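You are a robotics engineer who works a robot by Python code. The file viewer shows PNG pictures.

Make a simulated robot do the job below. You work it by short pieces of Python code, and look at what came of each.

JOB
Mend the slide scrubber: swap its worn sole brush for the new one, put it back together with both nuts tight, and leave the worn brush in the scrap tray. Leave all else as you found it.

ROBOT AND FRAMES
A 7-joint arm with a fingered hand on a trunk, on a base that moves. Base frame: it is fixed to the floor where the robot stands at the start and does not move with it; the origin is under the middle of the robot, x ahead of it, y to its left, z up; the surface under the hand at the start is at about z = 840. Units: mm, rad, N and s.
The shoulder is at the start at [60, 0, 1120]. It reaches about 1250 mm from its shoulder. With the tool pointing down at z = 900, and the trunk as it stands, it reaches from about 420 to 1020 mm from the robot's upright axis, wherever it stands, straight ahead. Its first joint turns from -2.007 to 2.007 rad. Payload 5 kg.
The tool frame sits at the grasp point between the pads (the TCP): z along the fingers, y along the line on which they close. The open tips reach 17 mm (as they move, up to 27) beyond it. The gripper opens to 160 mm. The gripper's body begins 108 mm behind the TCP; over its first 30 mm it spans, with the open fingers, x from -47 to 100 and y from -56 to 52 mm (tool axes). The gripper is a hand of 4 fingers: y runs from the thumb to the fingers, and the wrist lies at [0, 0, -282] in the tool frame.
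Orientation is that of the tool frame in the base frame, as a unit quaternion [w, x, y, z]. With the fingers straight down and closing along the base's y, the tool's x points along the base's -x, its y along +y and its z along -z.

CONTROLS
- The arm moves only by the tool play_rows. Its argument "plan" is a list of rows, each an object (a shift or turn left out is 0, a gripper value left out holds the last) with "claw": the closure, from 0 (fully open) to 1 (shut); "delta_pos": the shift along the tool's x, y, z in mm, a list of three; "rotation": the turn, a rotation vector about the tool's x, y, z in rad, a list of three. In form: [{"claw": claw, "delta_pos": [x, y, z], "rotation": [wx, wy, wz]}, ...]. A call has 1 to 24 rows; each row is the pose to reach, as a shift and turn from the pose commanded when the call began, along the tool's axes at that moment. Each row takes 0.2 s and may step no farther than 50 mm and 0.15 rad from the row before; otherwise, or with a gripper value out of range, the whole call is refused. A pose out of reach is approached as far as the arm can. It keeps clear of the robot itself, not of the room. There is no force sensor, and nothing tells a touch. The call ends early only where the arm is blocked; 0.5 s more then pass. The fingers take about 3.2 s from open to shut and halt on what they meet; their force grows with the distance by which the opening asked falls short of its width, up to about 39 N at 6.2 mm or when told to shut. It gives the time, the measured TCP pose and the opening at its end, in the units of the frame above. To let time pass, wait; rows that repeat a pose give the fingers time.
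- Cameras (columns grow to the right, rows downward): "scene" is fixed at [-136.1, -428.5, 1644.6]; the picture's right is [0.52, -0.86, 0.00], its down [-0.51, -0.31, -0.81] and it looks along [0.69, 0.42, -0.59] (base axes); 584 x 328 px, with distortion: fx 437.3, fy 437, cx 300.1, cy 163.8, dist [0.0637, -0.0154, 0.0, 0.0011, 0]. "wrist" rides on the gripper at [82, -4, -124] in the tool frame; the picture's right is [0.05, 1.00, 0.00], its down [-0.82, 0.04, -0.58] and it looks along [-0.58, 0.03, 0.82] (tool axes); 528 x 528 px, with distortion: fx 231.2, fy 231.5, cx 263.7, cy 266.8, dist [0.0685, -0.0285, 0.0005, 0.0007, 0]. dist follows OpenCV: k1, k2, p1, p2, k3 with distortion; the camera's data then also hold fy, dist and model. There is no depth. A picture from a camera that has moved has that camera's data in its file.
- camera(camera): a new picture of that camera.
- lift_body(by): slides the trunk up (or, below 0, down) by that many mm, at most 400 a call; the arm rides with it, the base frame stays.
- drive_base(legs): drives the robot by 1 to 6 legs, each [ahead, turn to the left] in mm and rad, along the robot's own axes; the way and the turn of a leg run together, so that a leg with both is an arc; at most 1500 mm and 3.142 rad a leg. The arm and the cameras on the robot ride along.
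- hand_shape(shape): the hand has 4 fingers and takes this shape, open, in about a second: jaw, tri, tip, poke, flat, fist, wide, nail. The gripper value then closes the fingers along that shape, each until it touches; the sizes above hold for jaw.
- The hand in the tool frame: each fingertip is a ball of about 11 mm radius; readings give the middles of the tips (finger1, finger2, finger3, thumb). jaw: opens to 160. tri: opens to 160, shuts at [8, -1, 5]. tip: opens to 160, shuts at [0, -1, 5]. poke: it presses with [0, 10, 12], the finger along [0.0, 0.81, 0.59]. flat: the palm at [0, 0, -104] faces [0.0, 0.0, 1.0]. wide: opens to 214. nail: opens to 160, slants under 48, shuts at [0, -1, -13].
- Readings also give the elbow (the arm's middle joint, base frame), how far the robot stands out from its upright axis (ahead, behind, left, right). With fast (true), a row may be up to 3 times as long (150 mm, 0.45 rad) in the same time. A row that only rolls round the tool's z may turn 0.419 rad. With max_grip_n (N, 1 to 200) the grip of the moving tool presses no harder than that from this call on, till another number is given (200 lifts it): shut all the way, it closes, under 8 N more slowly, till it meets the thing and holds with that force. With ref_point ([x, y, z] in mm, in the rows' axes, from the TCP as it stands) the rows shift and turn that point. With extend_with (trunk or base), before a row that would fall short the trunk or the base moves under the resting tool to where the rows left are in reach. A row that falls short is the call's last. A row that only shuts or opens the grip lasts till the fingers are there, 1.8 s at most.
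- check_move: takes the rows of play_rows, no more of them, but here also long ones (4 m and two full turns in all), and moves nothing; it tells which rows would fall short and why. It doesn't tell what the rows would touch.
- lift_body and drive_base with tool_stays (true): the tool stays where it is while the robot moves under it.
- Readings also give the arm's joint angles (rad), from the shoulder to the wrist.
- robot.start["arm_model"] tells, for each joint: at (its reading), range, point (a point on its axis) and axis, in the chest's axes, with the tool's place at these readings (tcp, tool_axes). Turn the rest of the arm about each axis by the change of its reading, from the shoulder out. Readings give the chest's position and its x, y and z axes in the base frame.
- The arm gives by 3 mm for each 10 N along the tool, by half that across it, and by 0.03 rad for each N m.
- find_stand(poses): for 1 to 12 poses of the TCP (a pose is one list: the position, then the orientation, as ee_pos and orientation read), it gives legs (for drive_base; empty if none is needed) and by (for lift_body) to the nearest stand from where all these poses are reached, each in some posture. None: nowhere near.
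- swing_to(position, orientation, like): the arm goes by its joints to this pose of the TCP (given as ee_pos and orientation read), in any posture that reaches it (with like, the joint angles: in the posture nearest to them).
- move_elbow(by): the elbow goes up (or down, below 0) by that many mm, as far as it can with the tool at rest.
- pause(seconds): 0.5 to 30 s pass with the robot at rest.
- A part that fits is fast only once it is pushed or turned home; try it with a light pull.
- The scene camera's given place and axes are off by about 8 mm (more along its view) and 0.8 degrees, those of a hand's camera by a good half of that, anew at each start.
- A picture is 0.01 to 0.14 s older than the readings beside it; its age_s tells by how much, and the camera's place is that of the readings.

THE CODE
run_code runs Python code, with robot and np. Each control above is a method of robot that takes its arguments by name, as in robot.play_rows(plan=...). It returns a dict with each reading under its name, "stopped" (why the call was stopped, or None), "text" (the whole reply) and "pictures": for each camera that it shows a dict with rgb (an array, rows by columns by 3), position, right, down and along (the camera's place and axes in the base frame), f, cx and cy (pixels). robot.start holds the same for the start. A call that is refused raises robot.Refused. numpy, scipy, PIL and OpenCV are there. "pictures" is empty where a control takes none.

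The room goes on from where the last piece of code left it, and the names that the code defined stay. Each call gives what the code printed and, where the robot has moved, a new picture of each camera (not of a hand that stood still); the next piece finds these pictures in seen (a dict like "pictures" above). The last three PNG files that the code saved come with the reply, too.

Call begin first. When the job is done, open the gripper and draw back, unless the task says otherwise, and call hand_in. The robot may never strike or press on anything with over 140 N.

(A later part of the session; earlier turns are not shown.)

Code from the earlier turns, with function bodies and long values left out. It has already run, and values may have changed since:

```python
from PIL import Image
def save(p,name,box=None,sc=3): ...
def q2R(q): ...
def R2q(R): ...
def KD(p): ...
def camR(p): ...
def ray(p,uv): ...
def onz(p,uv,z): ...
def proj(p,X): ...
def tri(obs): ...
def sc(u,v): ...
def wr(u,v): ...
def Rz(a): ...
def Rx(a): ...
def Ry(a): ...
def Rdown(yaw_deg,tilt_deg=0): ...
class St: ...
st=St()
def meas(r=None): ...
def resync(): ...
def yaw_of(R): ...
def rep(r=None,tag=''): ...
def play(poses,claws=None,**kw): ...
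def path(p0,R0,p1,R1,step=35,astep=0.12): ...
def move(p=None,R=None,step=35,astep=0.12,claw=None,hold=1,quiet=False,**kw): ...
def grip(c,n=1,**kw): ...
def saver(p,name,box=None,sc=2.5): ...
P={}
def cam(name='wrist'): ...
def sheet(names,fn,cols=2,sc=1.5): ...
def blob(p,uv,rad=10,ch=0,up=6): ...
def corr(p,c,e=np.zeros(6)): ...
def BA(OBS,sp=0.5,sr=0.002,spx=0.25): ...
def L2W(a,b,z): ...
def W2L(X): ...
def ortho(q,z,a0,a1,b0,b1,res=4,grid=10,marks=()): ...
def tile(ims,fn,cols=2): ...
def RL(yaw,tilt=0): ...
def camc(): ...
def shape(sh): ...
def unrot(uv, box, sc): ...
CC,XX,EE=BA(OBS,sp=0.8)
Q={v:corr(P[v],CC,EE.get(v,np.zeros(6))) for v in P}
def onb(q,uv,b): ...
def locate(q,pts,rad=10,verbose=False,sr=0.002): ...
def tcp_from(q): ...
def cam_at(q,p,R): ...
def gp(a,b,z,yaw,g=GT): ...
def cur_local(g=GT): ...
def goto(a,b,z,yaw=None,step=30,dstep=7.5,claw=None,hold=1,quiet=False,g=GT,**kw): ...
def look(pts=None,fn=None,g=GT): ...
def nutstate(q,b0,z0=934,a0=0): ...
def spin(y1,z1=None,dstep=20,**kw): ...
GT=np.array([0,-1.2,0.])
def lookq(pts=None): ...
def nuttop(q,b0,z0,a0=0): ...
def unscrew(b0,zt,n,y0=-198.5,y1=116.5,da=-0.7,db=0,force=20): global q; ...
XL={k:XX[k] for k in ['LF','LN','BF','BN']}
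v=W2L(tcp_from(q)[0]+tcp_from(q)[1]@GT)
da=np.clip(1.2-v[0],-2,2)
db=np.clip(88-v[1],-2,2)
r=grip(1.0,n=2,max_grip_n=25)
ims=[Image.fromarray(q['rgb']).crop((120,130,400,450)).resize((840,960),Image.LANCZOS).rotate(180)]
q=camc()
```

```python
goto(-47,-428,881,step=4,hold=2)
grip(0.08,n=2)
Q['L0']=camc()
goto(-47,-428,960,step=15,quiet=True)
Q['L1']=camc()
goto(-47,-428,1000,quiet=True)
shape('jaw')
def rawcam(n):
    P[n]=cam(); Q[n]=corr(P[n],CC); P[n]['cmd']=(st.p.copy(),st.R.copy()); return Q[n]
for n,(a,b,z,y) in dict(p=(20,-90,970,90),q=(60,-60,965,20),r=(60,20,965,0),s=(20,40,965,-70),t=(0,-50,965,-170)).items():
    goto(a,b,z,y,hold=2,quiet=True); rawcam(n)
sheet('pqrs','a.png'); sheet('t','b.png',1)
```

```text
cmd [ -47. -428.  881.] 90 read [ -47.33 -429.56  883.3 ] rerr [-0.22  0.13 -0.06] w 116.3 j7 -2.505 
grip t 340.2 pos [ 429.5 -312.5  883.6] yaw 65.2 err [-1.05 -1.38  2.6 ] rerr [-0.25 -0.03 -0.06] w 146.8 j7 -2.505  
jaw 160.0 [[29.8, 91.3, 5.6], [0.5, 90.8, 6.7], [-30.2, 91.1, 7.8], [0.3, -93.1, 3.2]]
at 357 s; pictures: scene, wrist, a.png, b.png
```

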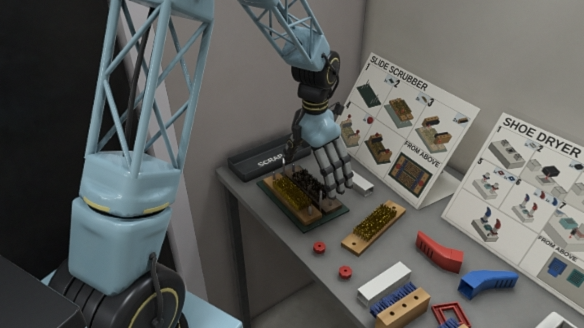

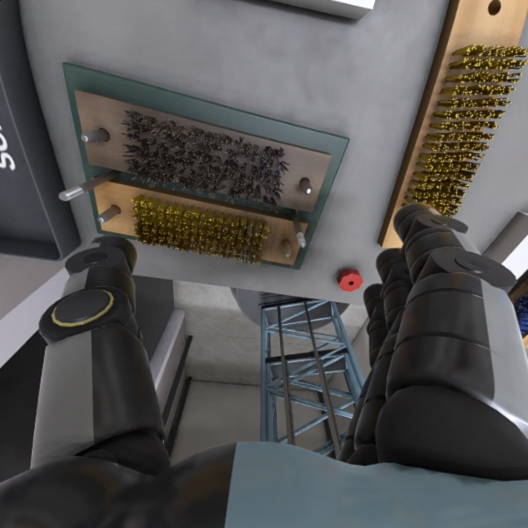

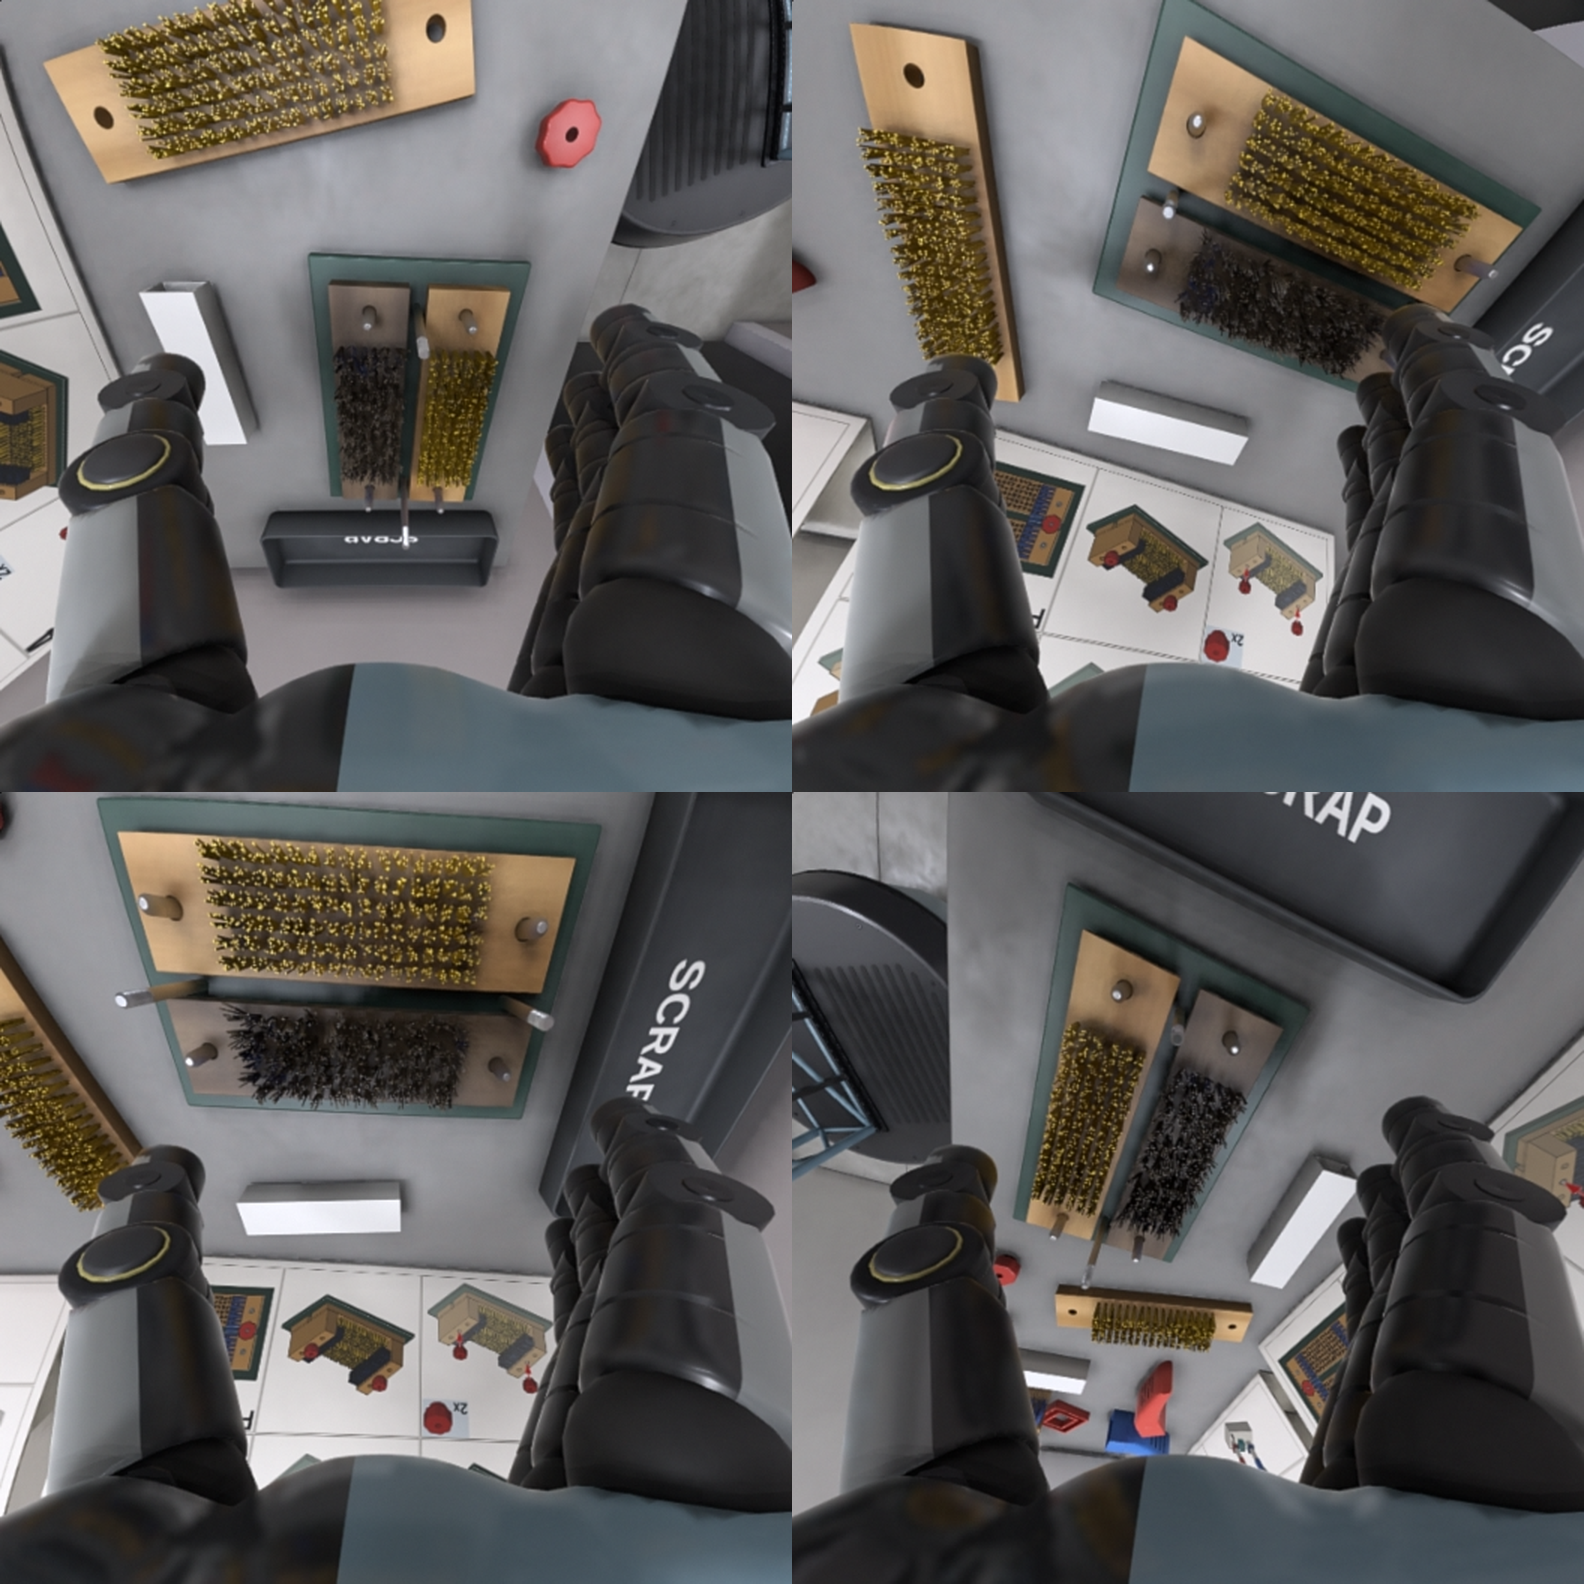

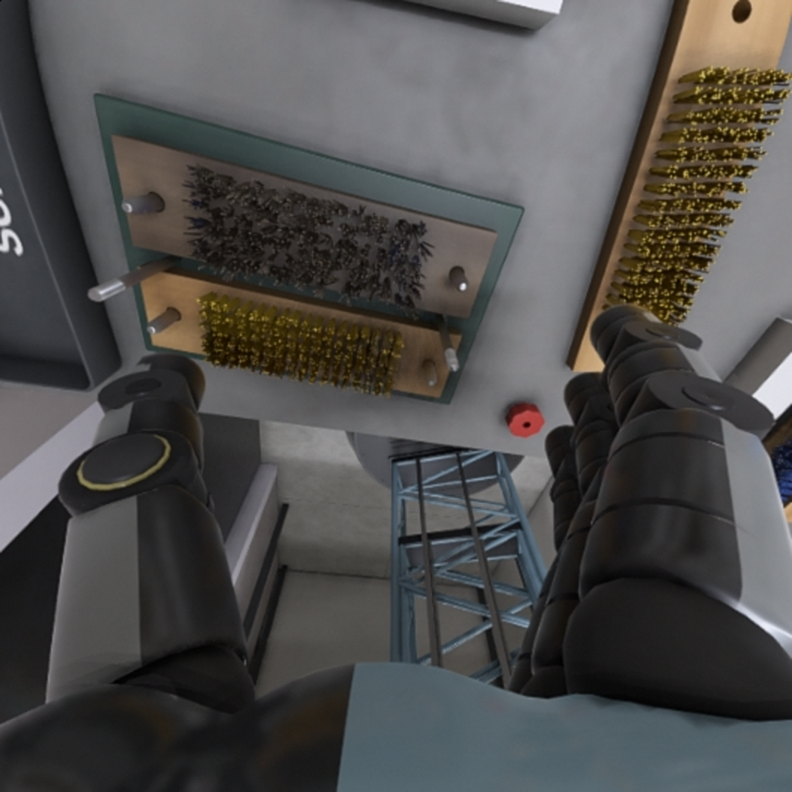

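```python
def sh(uv,o): return ((uv[0]-o[0]+.5)/1.5-.5,(uv[1]-o[1]+.5)/1.5-.5)
OF={'p':(0,0),'q':(792,0),'r':(0,792),'s':(792,792),'t':(0,0)}
tips={'pRN':dict(p=(472,329),q=(1198,120),r=(144,904),s=(1054,1237)),
'pRF':dict(p=(368,326),q=(1150,268),r=(190,1061),s=(1136,1258),t=(463,286)),
'sR':dict(p=(423,353),q=(1168,212),r=(121,1000),s=(1085,1283),t=(453,367)),
'pLN':dict(q=(1494,273),r=(541,928),s=(1119,994),t=(151,330)),
'pLF':dict(r=(505,1076),s=(1234,1049),t=(126,208)),
'sL':dict(r=(547,1022),s=(1177,1042),t=(93,295))}
for k,d in tips.items():
    X,e=tri([(Q[v],sh(uv,OF[v])) for v,uv in d.items()]); print(k,W2L(X),e)
ortho(Q['r'],865,-80,80,-130,130,6).save('a.png')
ortho(Q['t'],865,-80,80,-130,130,6).save('b.png')
qq,e=locate(Q['p'],{k:XX[k] for k in ['BF','BN']},verbose=True)
ortho(qq,855.2,-30,210,-270,-140,6).rotate(90,expand=True).save('c.png')
```

```text
pRN [-32.62 -88.3  888.22] [0.58, 0.43, 0.66, 0.48]
pRF [ 33.74 -88.24 888.11] [0.67, 0.93, 0.65, 0.8, 1.14]
sR [  0.5  -88.59 924.2 ] [1.25, 0.51, 0.76, 0.95, 0.87]
pLN [-32.84  88.5  889.33] [0.37, 0.99, 1.48, 0.94]
pLF [ 32.85  88.16 889.54] [0.78, 0.61, 0.36]
sL [  0.23  87.69 926.53] [1.84, 1.24, 0.79]
['BF'] [0. 0.]
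at 357 s; pictures: a.png, b.png, c.png
```

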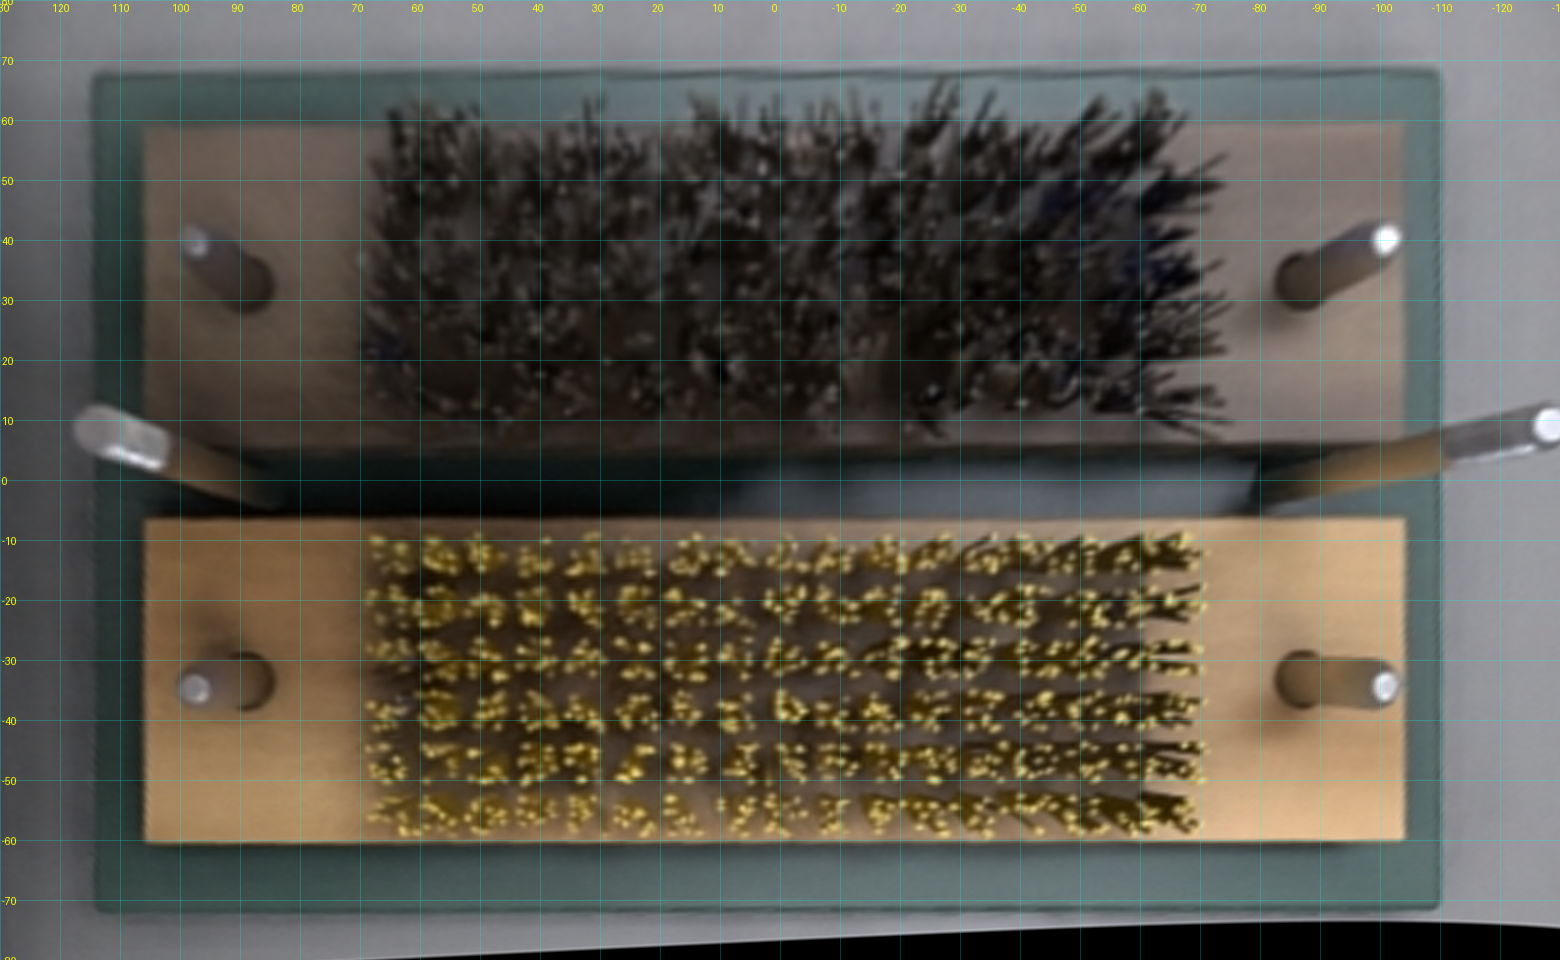

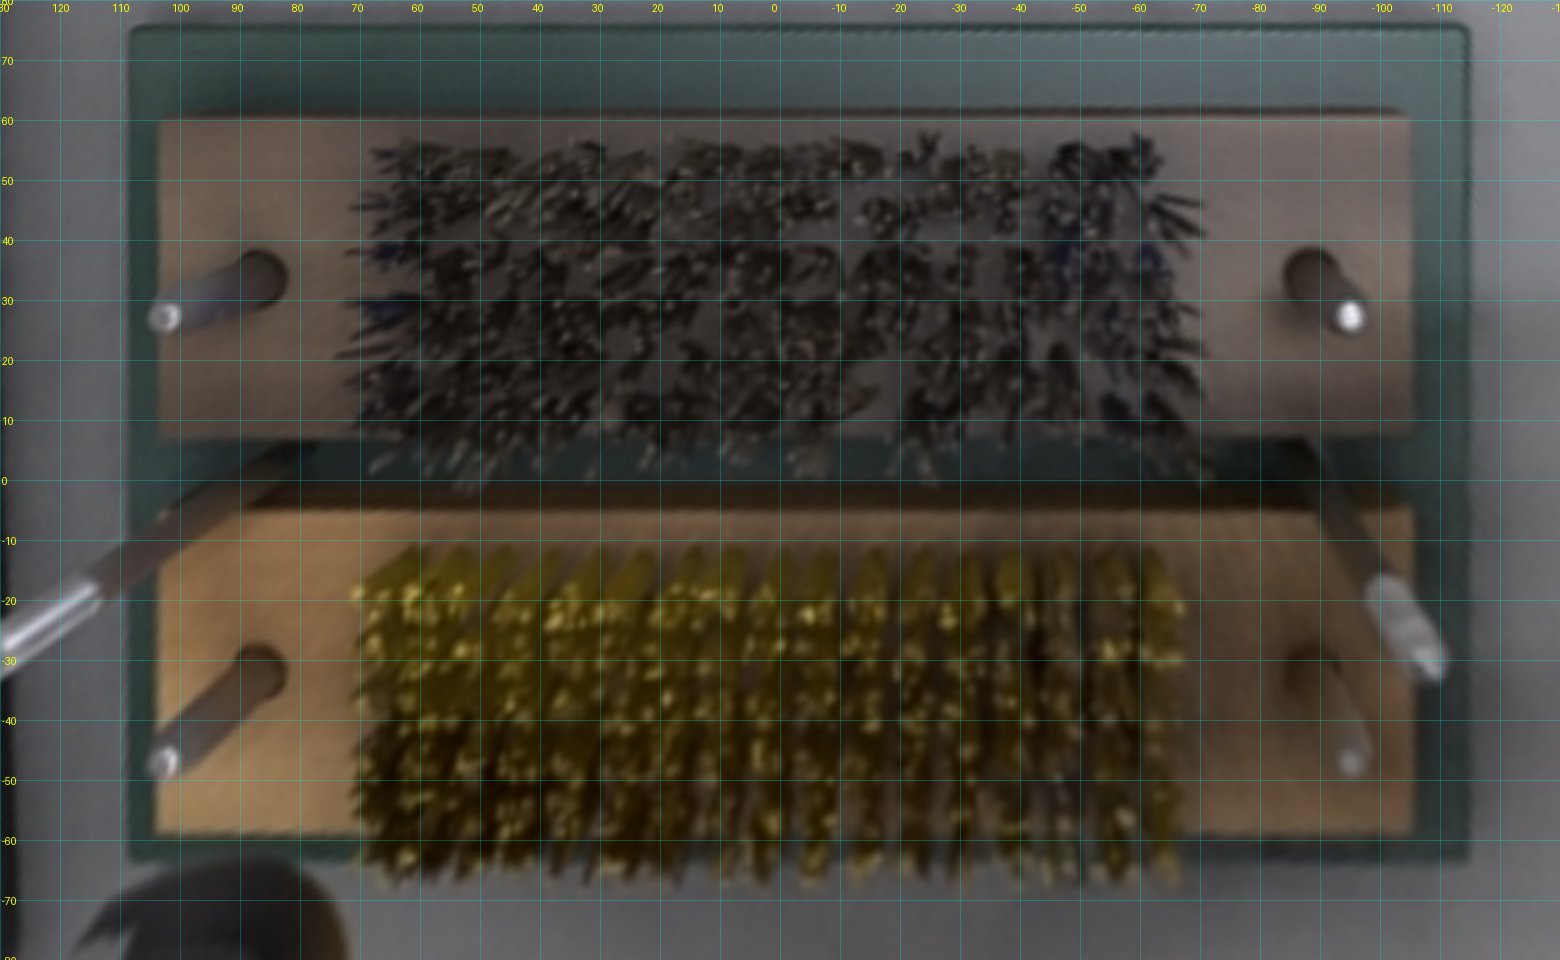

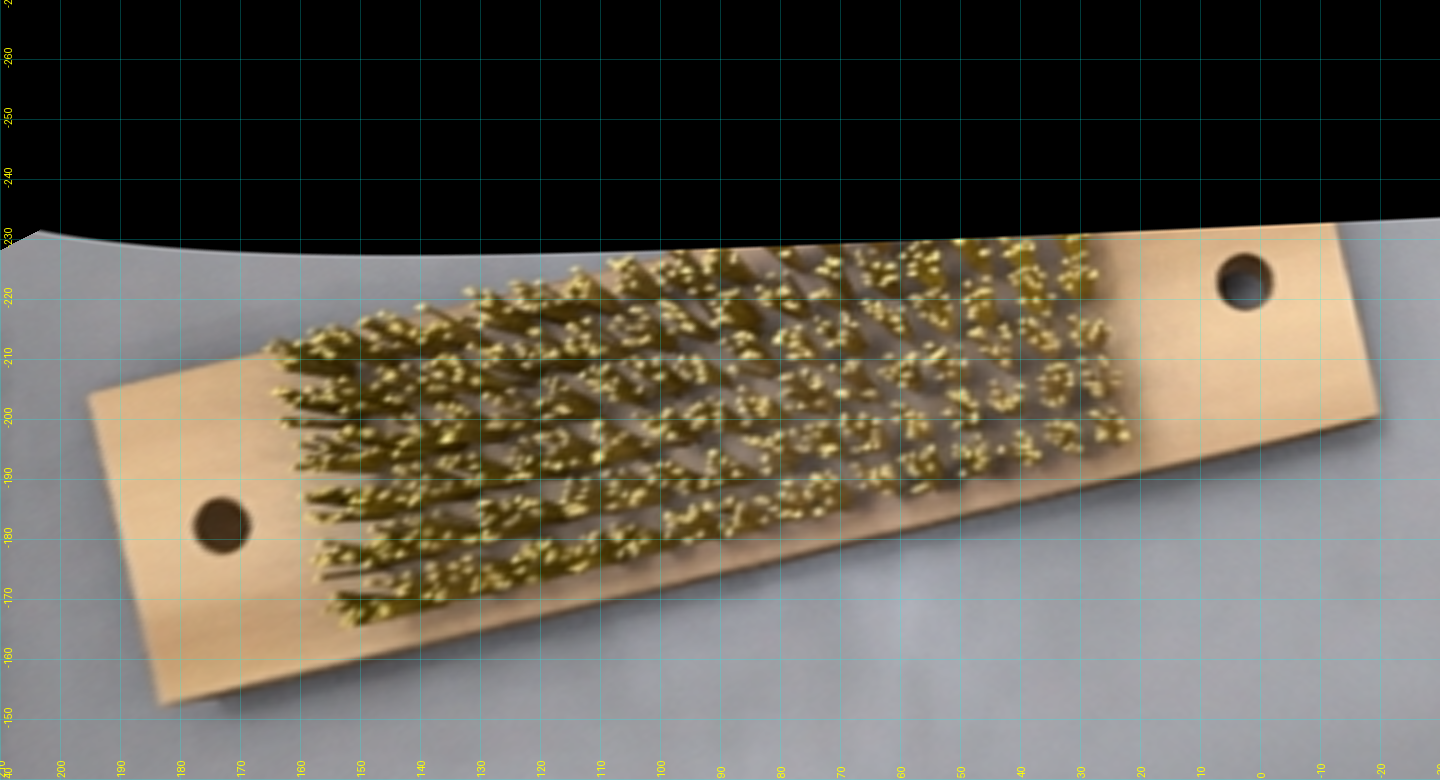

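```python
goto(40,15,975,0,quiet=True)
shape('tip'); grip(0.85,n=2); print(st.last['fingertips'])
goto(40,15,912,step=15,hold=2)
for z in [906,903,900,897,894,891,888,885]:
    r=goto(40,15,z,hold=2,quiet=True)
    q=camc(); zr=(meas()[0][2]+tcp_from(q)[0][2])/2
    print(z,round(zr,1),r['fingertips'][1],r['fingertips'][3])
    if zr-z>3.3: break
saver(q,'a.png')
goto(40,15,930,step=15)
```

```text
tip 159.9 [[30.3, 120.6, -11.5], [0.1, 90.2, 6.3], [-30.3, 122.2, -13.4], [-0.6, -92.7, 3.6]]
grip t 366.2 pos [696.5  55.  975. ] yaw -24.7 err [-0.12 -0.35  0.  ] rerr [-0.02 -0.11  0.04] w 24.7 j7 -0.661  
[[30.0, 123.4, -14.5], [0.0, 22.3, 6.3], [-29.7, 122.4, -12.1], [-0.4, -23.9, 3.2]]
cmd [ 40.  15. 912.] 0 read [ 38.86  14.09 913.1 ] rerr [0.   0.   0.04] w 23.9 j7 -0.614 
906 905.8 [0.0, 22.3, 6.3] [0.6, -25.3, 4.0]
903 902.9 [0.0, 22.3, 6.3] [0.6, -25.3, 4.0]
900 901.3 [0.0, 22.3, 6.3] [0.6, -25.3, 4.0]
897 901.4 [0.0, 22.3, 6.3] [0.6, -25.3, 4.0]
cmd [ 40.  15. 930.] 0 read [ 40.43  15.47 930.4 ] rerr [ 0.09 -0.14  0.04] w 24.8 j7 -0.621
at 372 s; pictures: scene, wrist, a.png
```

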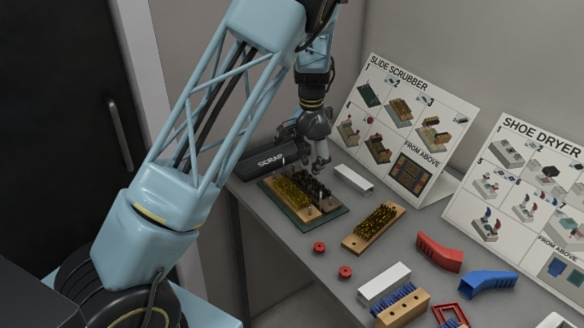

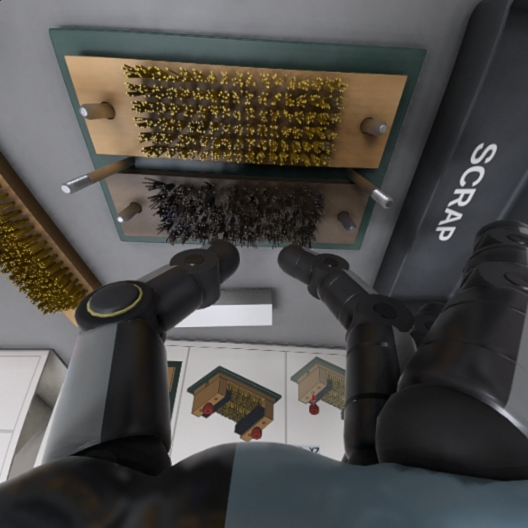

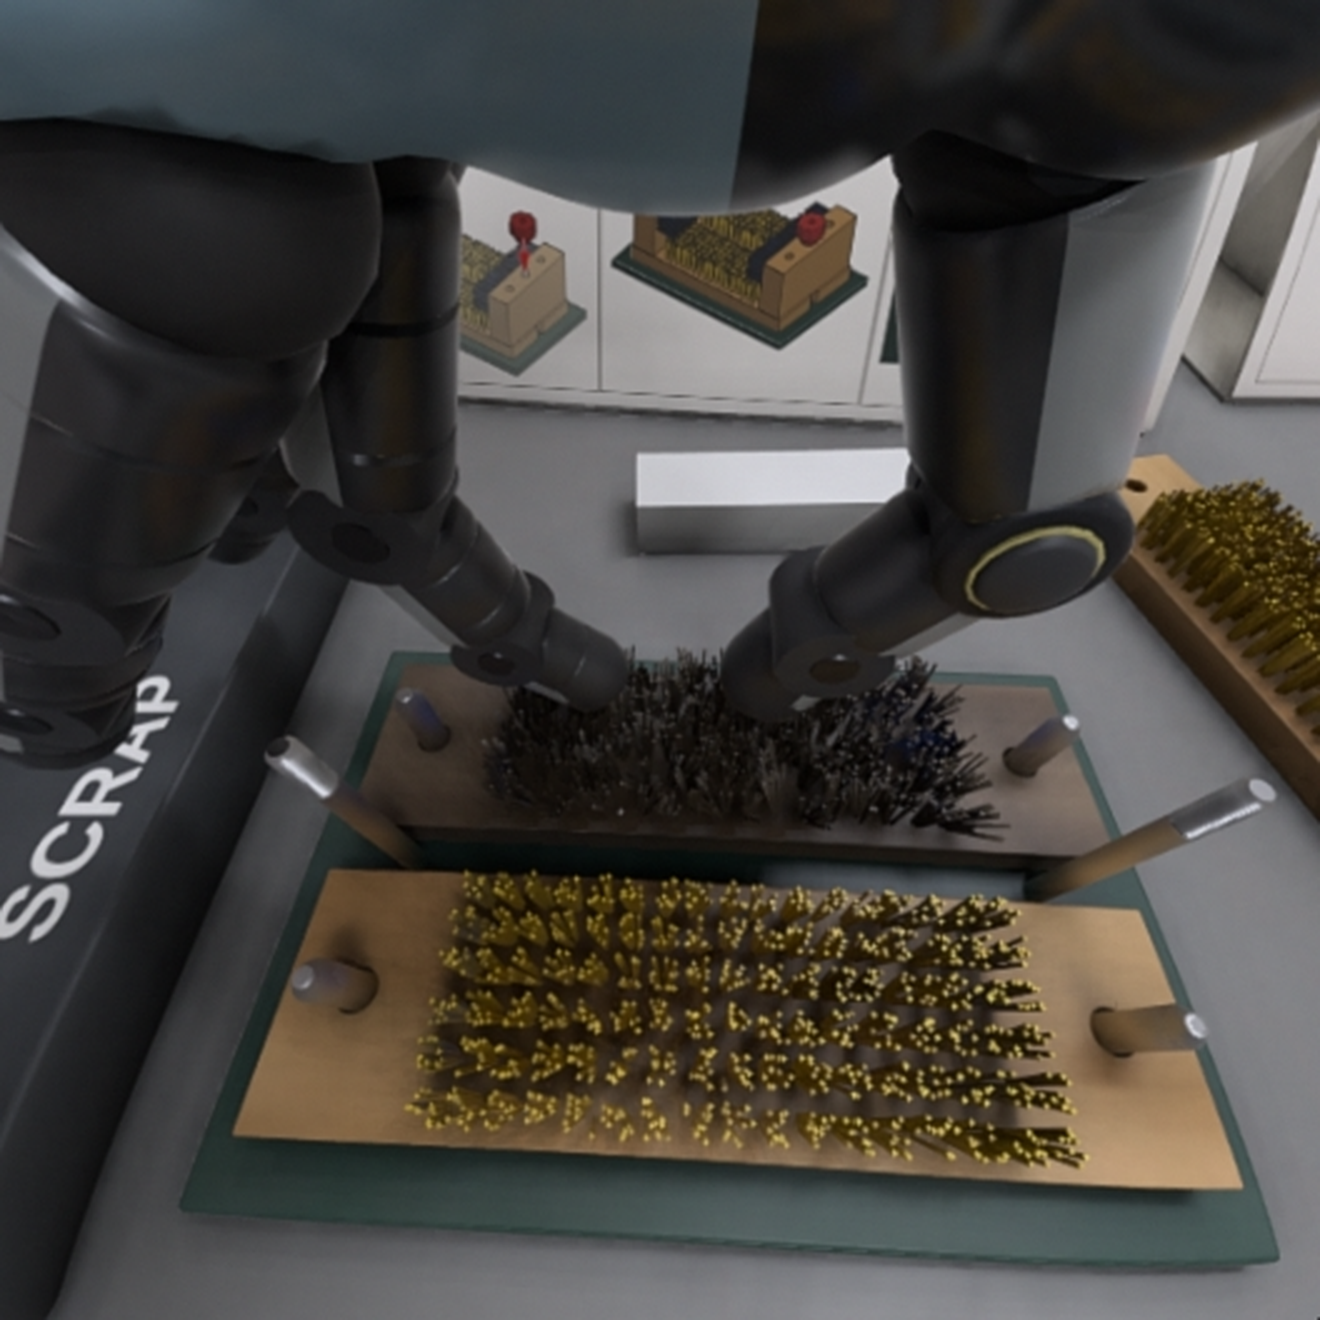

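```python
goto(40,15,990,quiet=True)
shape('tri'); grip(0.06,n=2)
GB=np.array([15,-2.,0])
bn,bf=W2L(XX['BN']),W2L(XX['BF']); bc=(bn+bf)/2; ang=np.degrees(np.arctan2(*(bf-bn)[[1,0]])); print(bc,ang)
XB={k:XX[k] for k in ['BF','BN']}
goto(bc[0],bc[1],990,ang+90,g=GB)
goto(bc[0],bc[1],910,g=GB,hold=2)
q=look(XB,g=GB,fn='a.png'); print(st.last['fingertips'])
```

```text
tri 159.7 [[30.3, 91.3, 6.0], [0.4, 89.3, 6.6], [-29.7, 122.4, -12.1], [-0.1, -89.2, 4.5]]
grip t 375.3 pos [696.8  54.2 990.2] yaw -24.7 err [ 0.18 -1.15  0.2 ] rerr [ 0.09 -0.14  0.04] w 147.9 j7 -0.675  
[  87.55 -202.61  855.23] 13.33082688043627
cmd [  87.55 -202.61  990.  ] 103.33082688043626 read [  85.82 -203.66  988.68] rerr [ 0.07 -0.09 -0.03] w 149.9 j7 -2.534 
cmd [  87.55 -202.61  910.  ] 103.33082688043626 read [  86.36 -202.53  909.28] rerr [ 0.09  0.07 -0.19] w 150.0 j7 -2.454 
['BF', 'BN'] [ 0.   -0.04  0.    0.04]
vis [  86.84 -203.18  908.93] yaw 103.12993418303019 e [-1.76 -0.03 -0.06] [ 0.01  0.04 -0.09]
[[30.0, 86.7, 5.8], [0.2, 84.6, 6.9], [-29.6, 124.7, -14.9], [-0.3, -88.1, 3.9]]
at 380 s; pictures: scene, wrist, a.png
```

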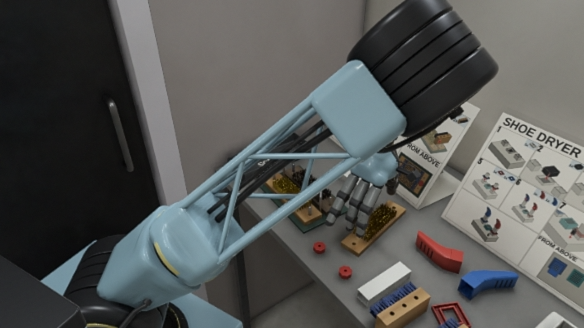

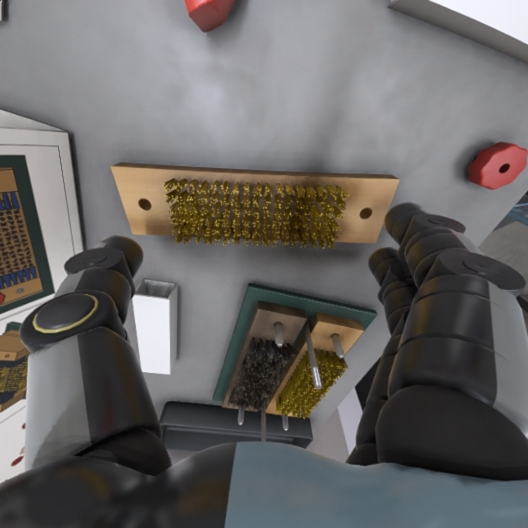

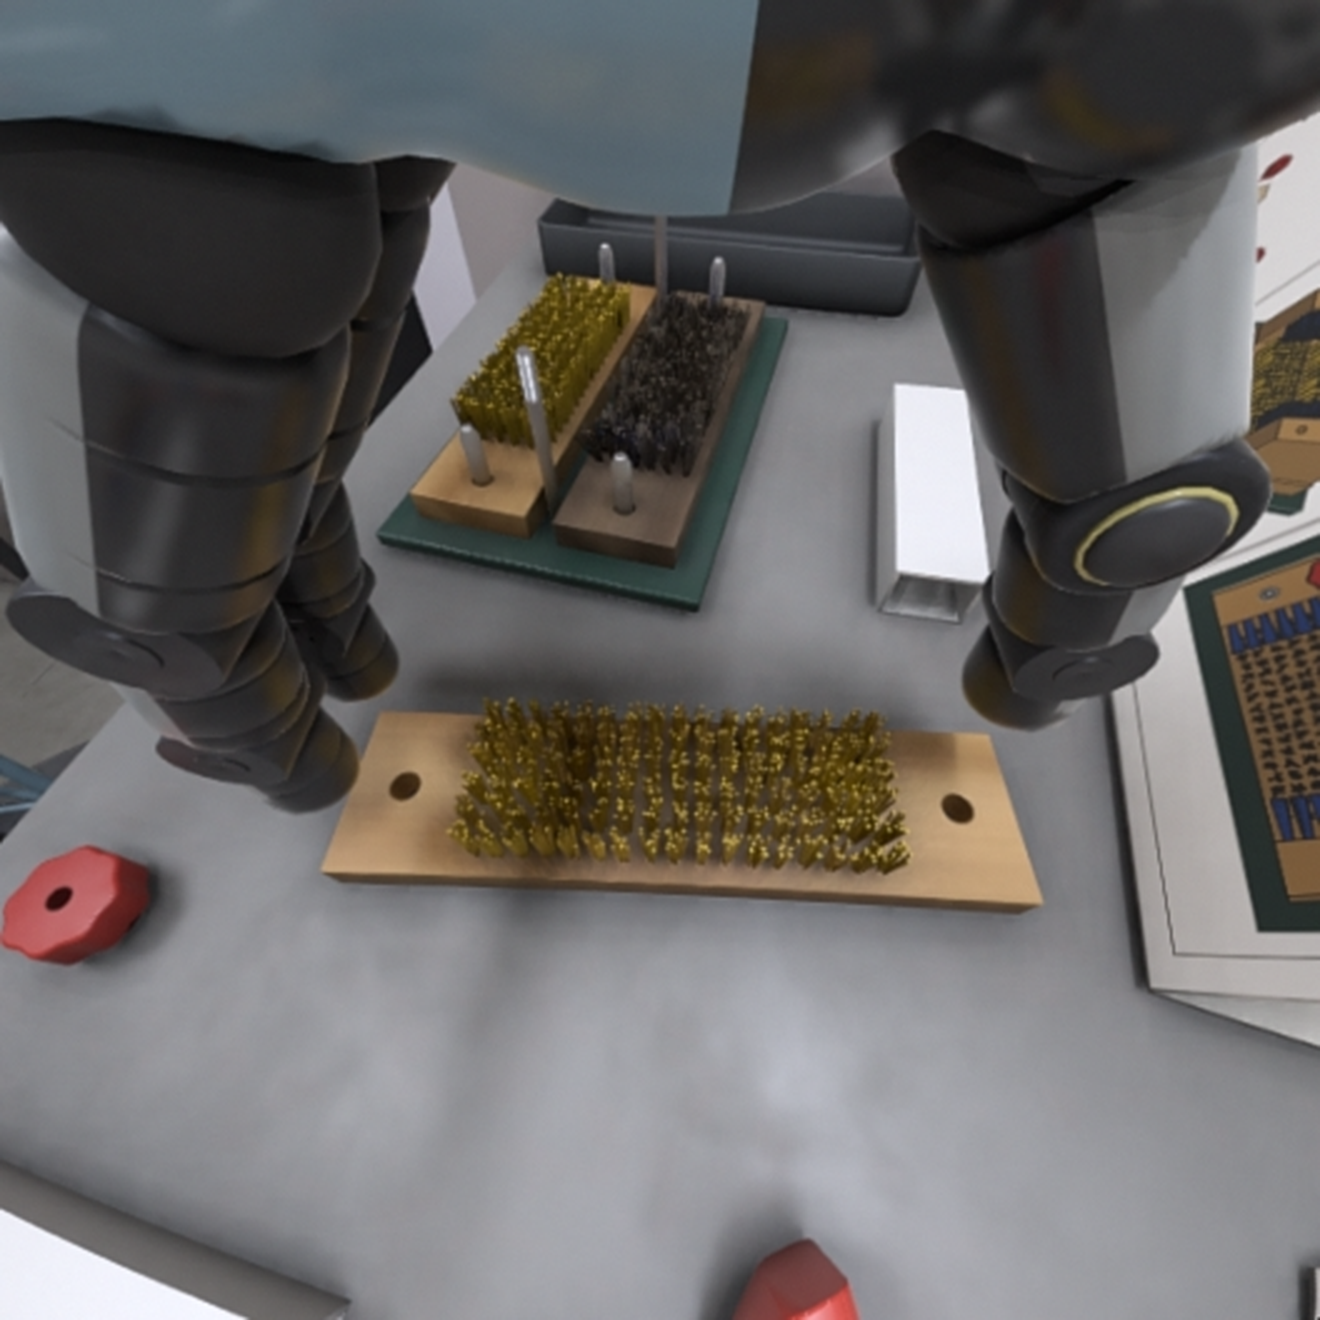

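```python
goto(bc[0]+.5,bc[1]+.4,875,g=GB,step=6,hold=2)
q=look(XB,g=GB); ims=[Image.fromarray(q['rgb']).crop((60,130,500,400)).resize((1540,945),Image.LANCZOS).rotate(180)]
r=grip(1.0,n=2,max_grip_n=20); print(r['fingertips'])
q=camc(); saver(q,'a.png',(60,130,500,400),3.5)
r=goto(bc[0]+.5,bc[1]+.4,886,g=GB,step=4,hold=3); print(r['fingertips'])
q=camc(); saver(q,'b.png',(60,130,500,400),3.5); ims[0].save('c.png')
```

```text
cmd [  88.05 -202.21  875.  ] 103.33082688043626 read [  88.73 -202.32  876.08] rerr [ 0.07 -0.09 -0.03] w 150.0 j7 -2.426 
Traceback (most recent call last):
  File "code33", line 3, in <module>
    q=look(XB,g=GB); ims=[Image.fromarray(q['rgb']).crop((60,130,500,400)).resize((1540,945),Image.LANCZOS).rotate(180)]
  File "code12", line 23, in look
    q=camc(); q2,e=locate(q,pts or XX,verbose=True)
                   ~~~~~~^^^^^^^^^^^^^^^^^^^^^^^^^^
  File "code11", line 15, in locate
    o=least_squares(f,np.zeros(6),x_scale=[1,1,1,.002,.002,.002])
  File "code11", line 14, in f
    return np.r_[np.concatenate([(proj(qq,X)[0]-u)/0.15 for X,u,_ in ob]),e[:3]/3,e[3:]/sr]
                 ~~~~~~~~~~~~~~^^^^^^^^^^^^^^^^^^^^^^^^^^^^^^^^^^^^^^^^^^
ValueError: need at least one array to concatenate
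at 382 s; pictures: scene, wrist
```

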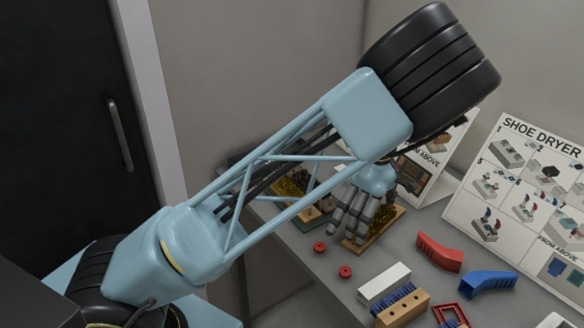

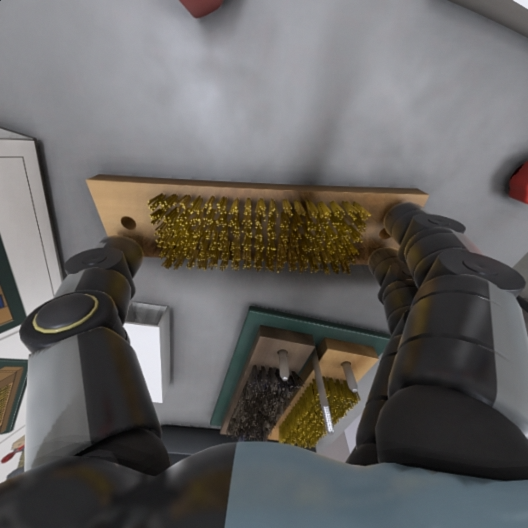

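```python
r=grip(1.0,n=2,max_grip_n=20); print(r['fingertips'])
q=camc(); saver(q,'a.png',(60,130,500,400),3.5)
r=goto(bc[0]+.5,bc[1]+.4,886,g=GB,step=4,hold=3); print(r['fingertips'])
q=camc(); saver(q,'b.png',(60,130,500,400),3.5)
```

```text
grip t 383.6 pos [ 650.3 -148.6  876.1] yaw 78.4 err [ 0.48 -0.58  1.1 ] rerr [-0.02 -0.16 -0.19] w 123.1 j7 -2.424  
[[29.6, 70.8, 6.8], [-0.1, 70.7, 7.2], [-29.5, 116.7, -8.5], [0.4, -74.4, 4.7]]
cmd [  88.05 -202.21  886.  ] 103.33082688043626 read [  89.37 -202.13  886.58] rerr [ 0.07 -0.09 -0.19] w 124.5 j7 -2.433 
[[29.6, 70.8, 6.8], [0.1, 70.4, 6.5], [-29.9, 94.3, 4.1], [0.1, -74.9, 3.6]]
at 385 s; pictures: scene, wrist, a.png, b.png
```

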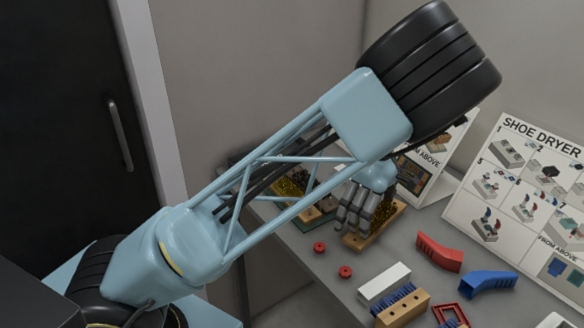

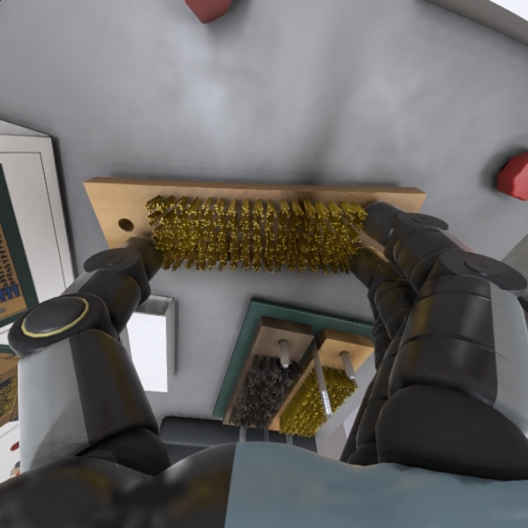

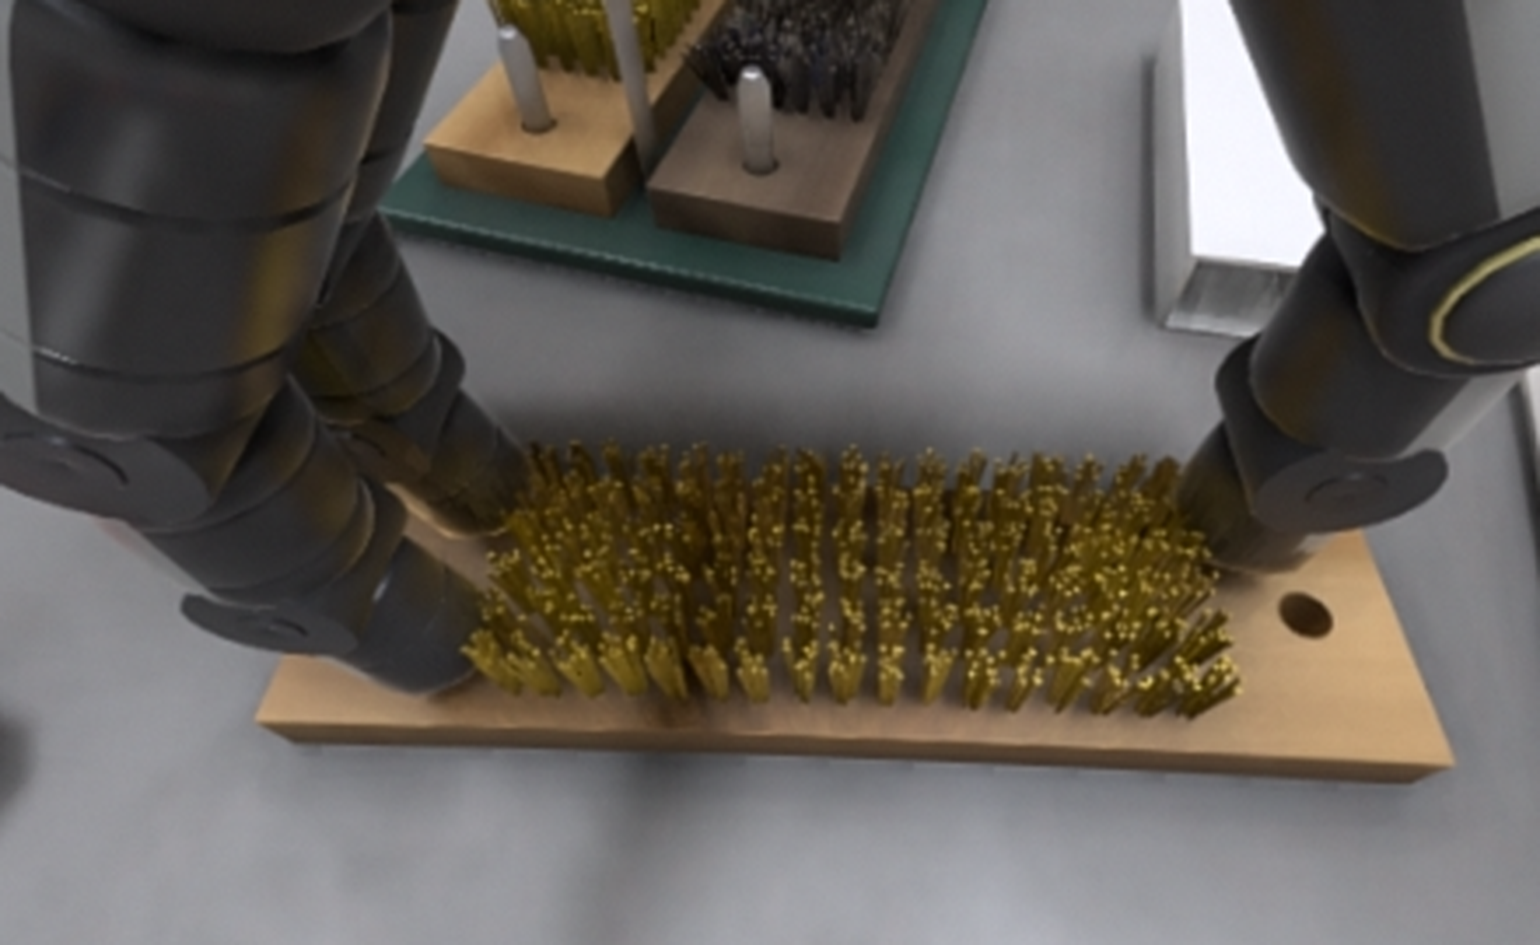

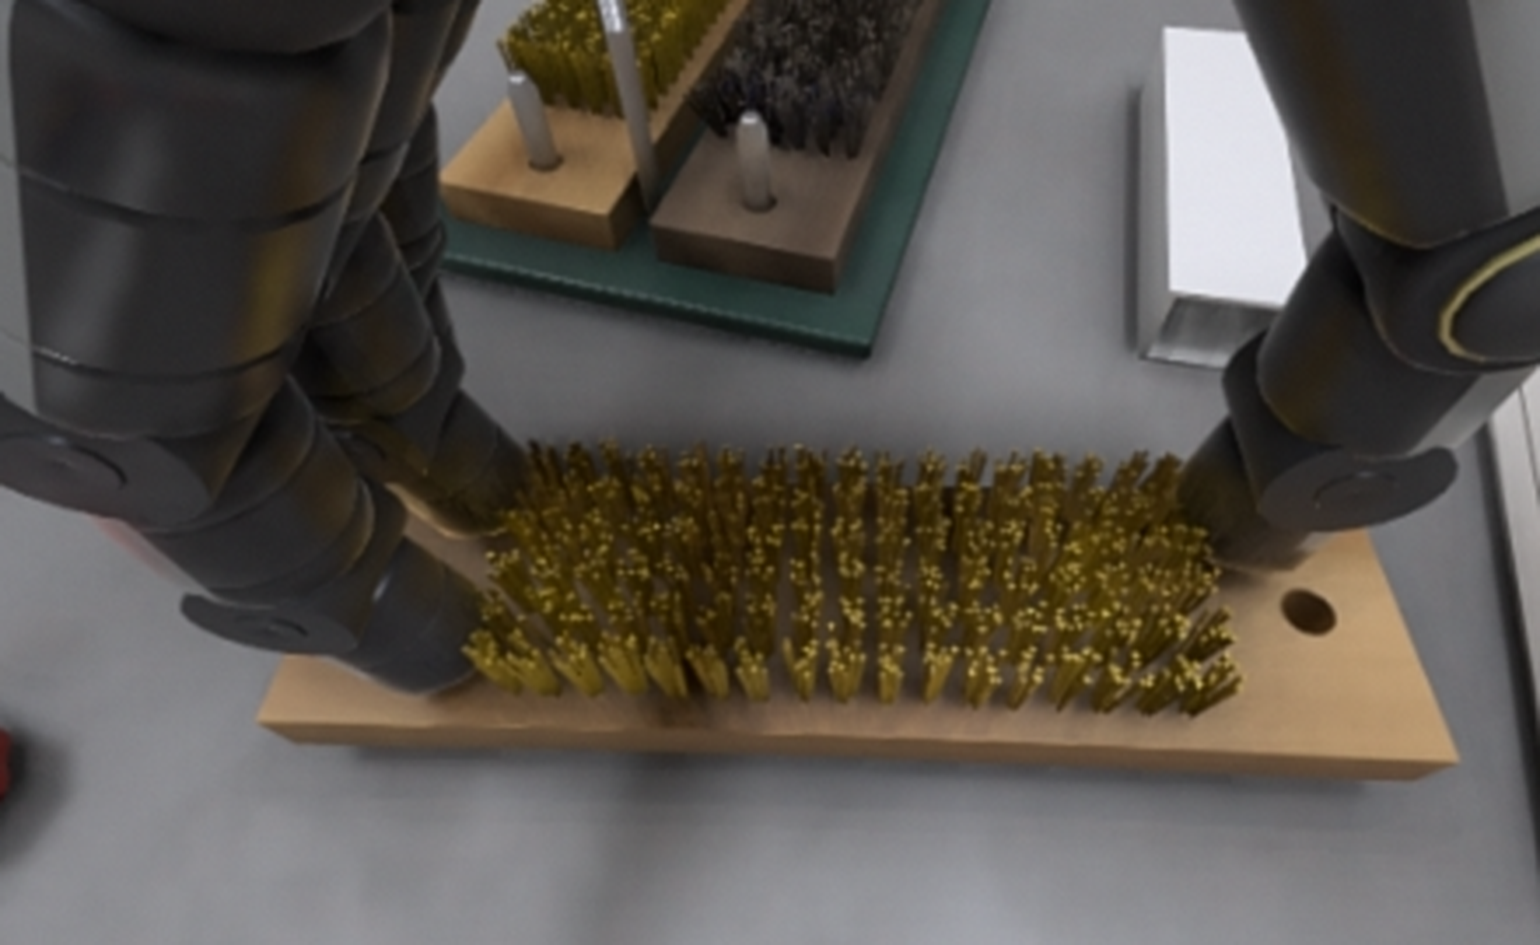

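```python
goto(bc[0]+.5,bc[1]+.4,875,g=GB,step=4,hold=2,quiet=True)
grip(0.06,n=2)
goto(bc[0]+.5,bc[1]+.4,910,g=GB,step=8,hold=2,quiet=True)
Q['nb1']=camc()
goto(bc[0]+.5,bc[1]+.4,990,g=GB,quiet=True)
goto(33,0,990,0,g=GB,claw=0.16)
goto(33,0,950,g=GB,hold=2)
print(st.last['fingertips'])
q=camc(); Q['u']=q; saver(q,'a.png')
ortho(q,865,-80,80,-130,130,6,marks=[(33,88,4.7),(33,-88,4.7),(-33,88,4.7),(-33,-88,4.7)]).save('b.png')
```

```text
grip t 387.7 pos [ 649.3 -147.2  875.8] yaw 78.4 err [-0.52  0.82  0.8 ] rerr [ 0.07 -0.09 -0.19] w 150.5 j7 -2.419  
cmd [ 33.   0. 990.] 0 read [ 32.75  -1.2  989.55] rerr [-0.29  0.3  -0.07] w 134.3 j7 -0.696 
cmd [ 33.   0. 950.] 0 read [ 32.81  -1.12 951.43] rerr [-0.2   0.16  0.15] w 134.3 j7 -0.672 
[[29.3, 78.3, 5.8], [-0.2, 77.8, 6.2], [-30.0, 119.1, -9.8], [0.0, -79.2, 3.8]]
at 394 s; pictures: scene, wrist, a.png, b.png
```

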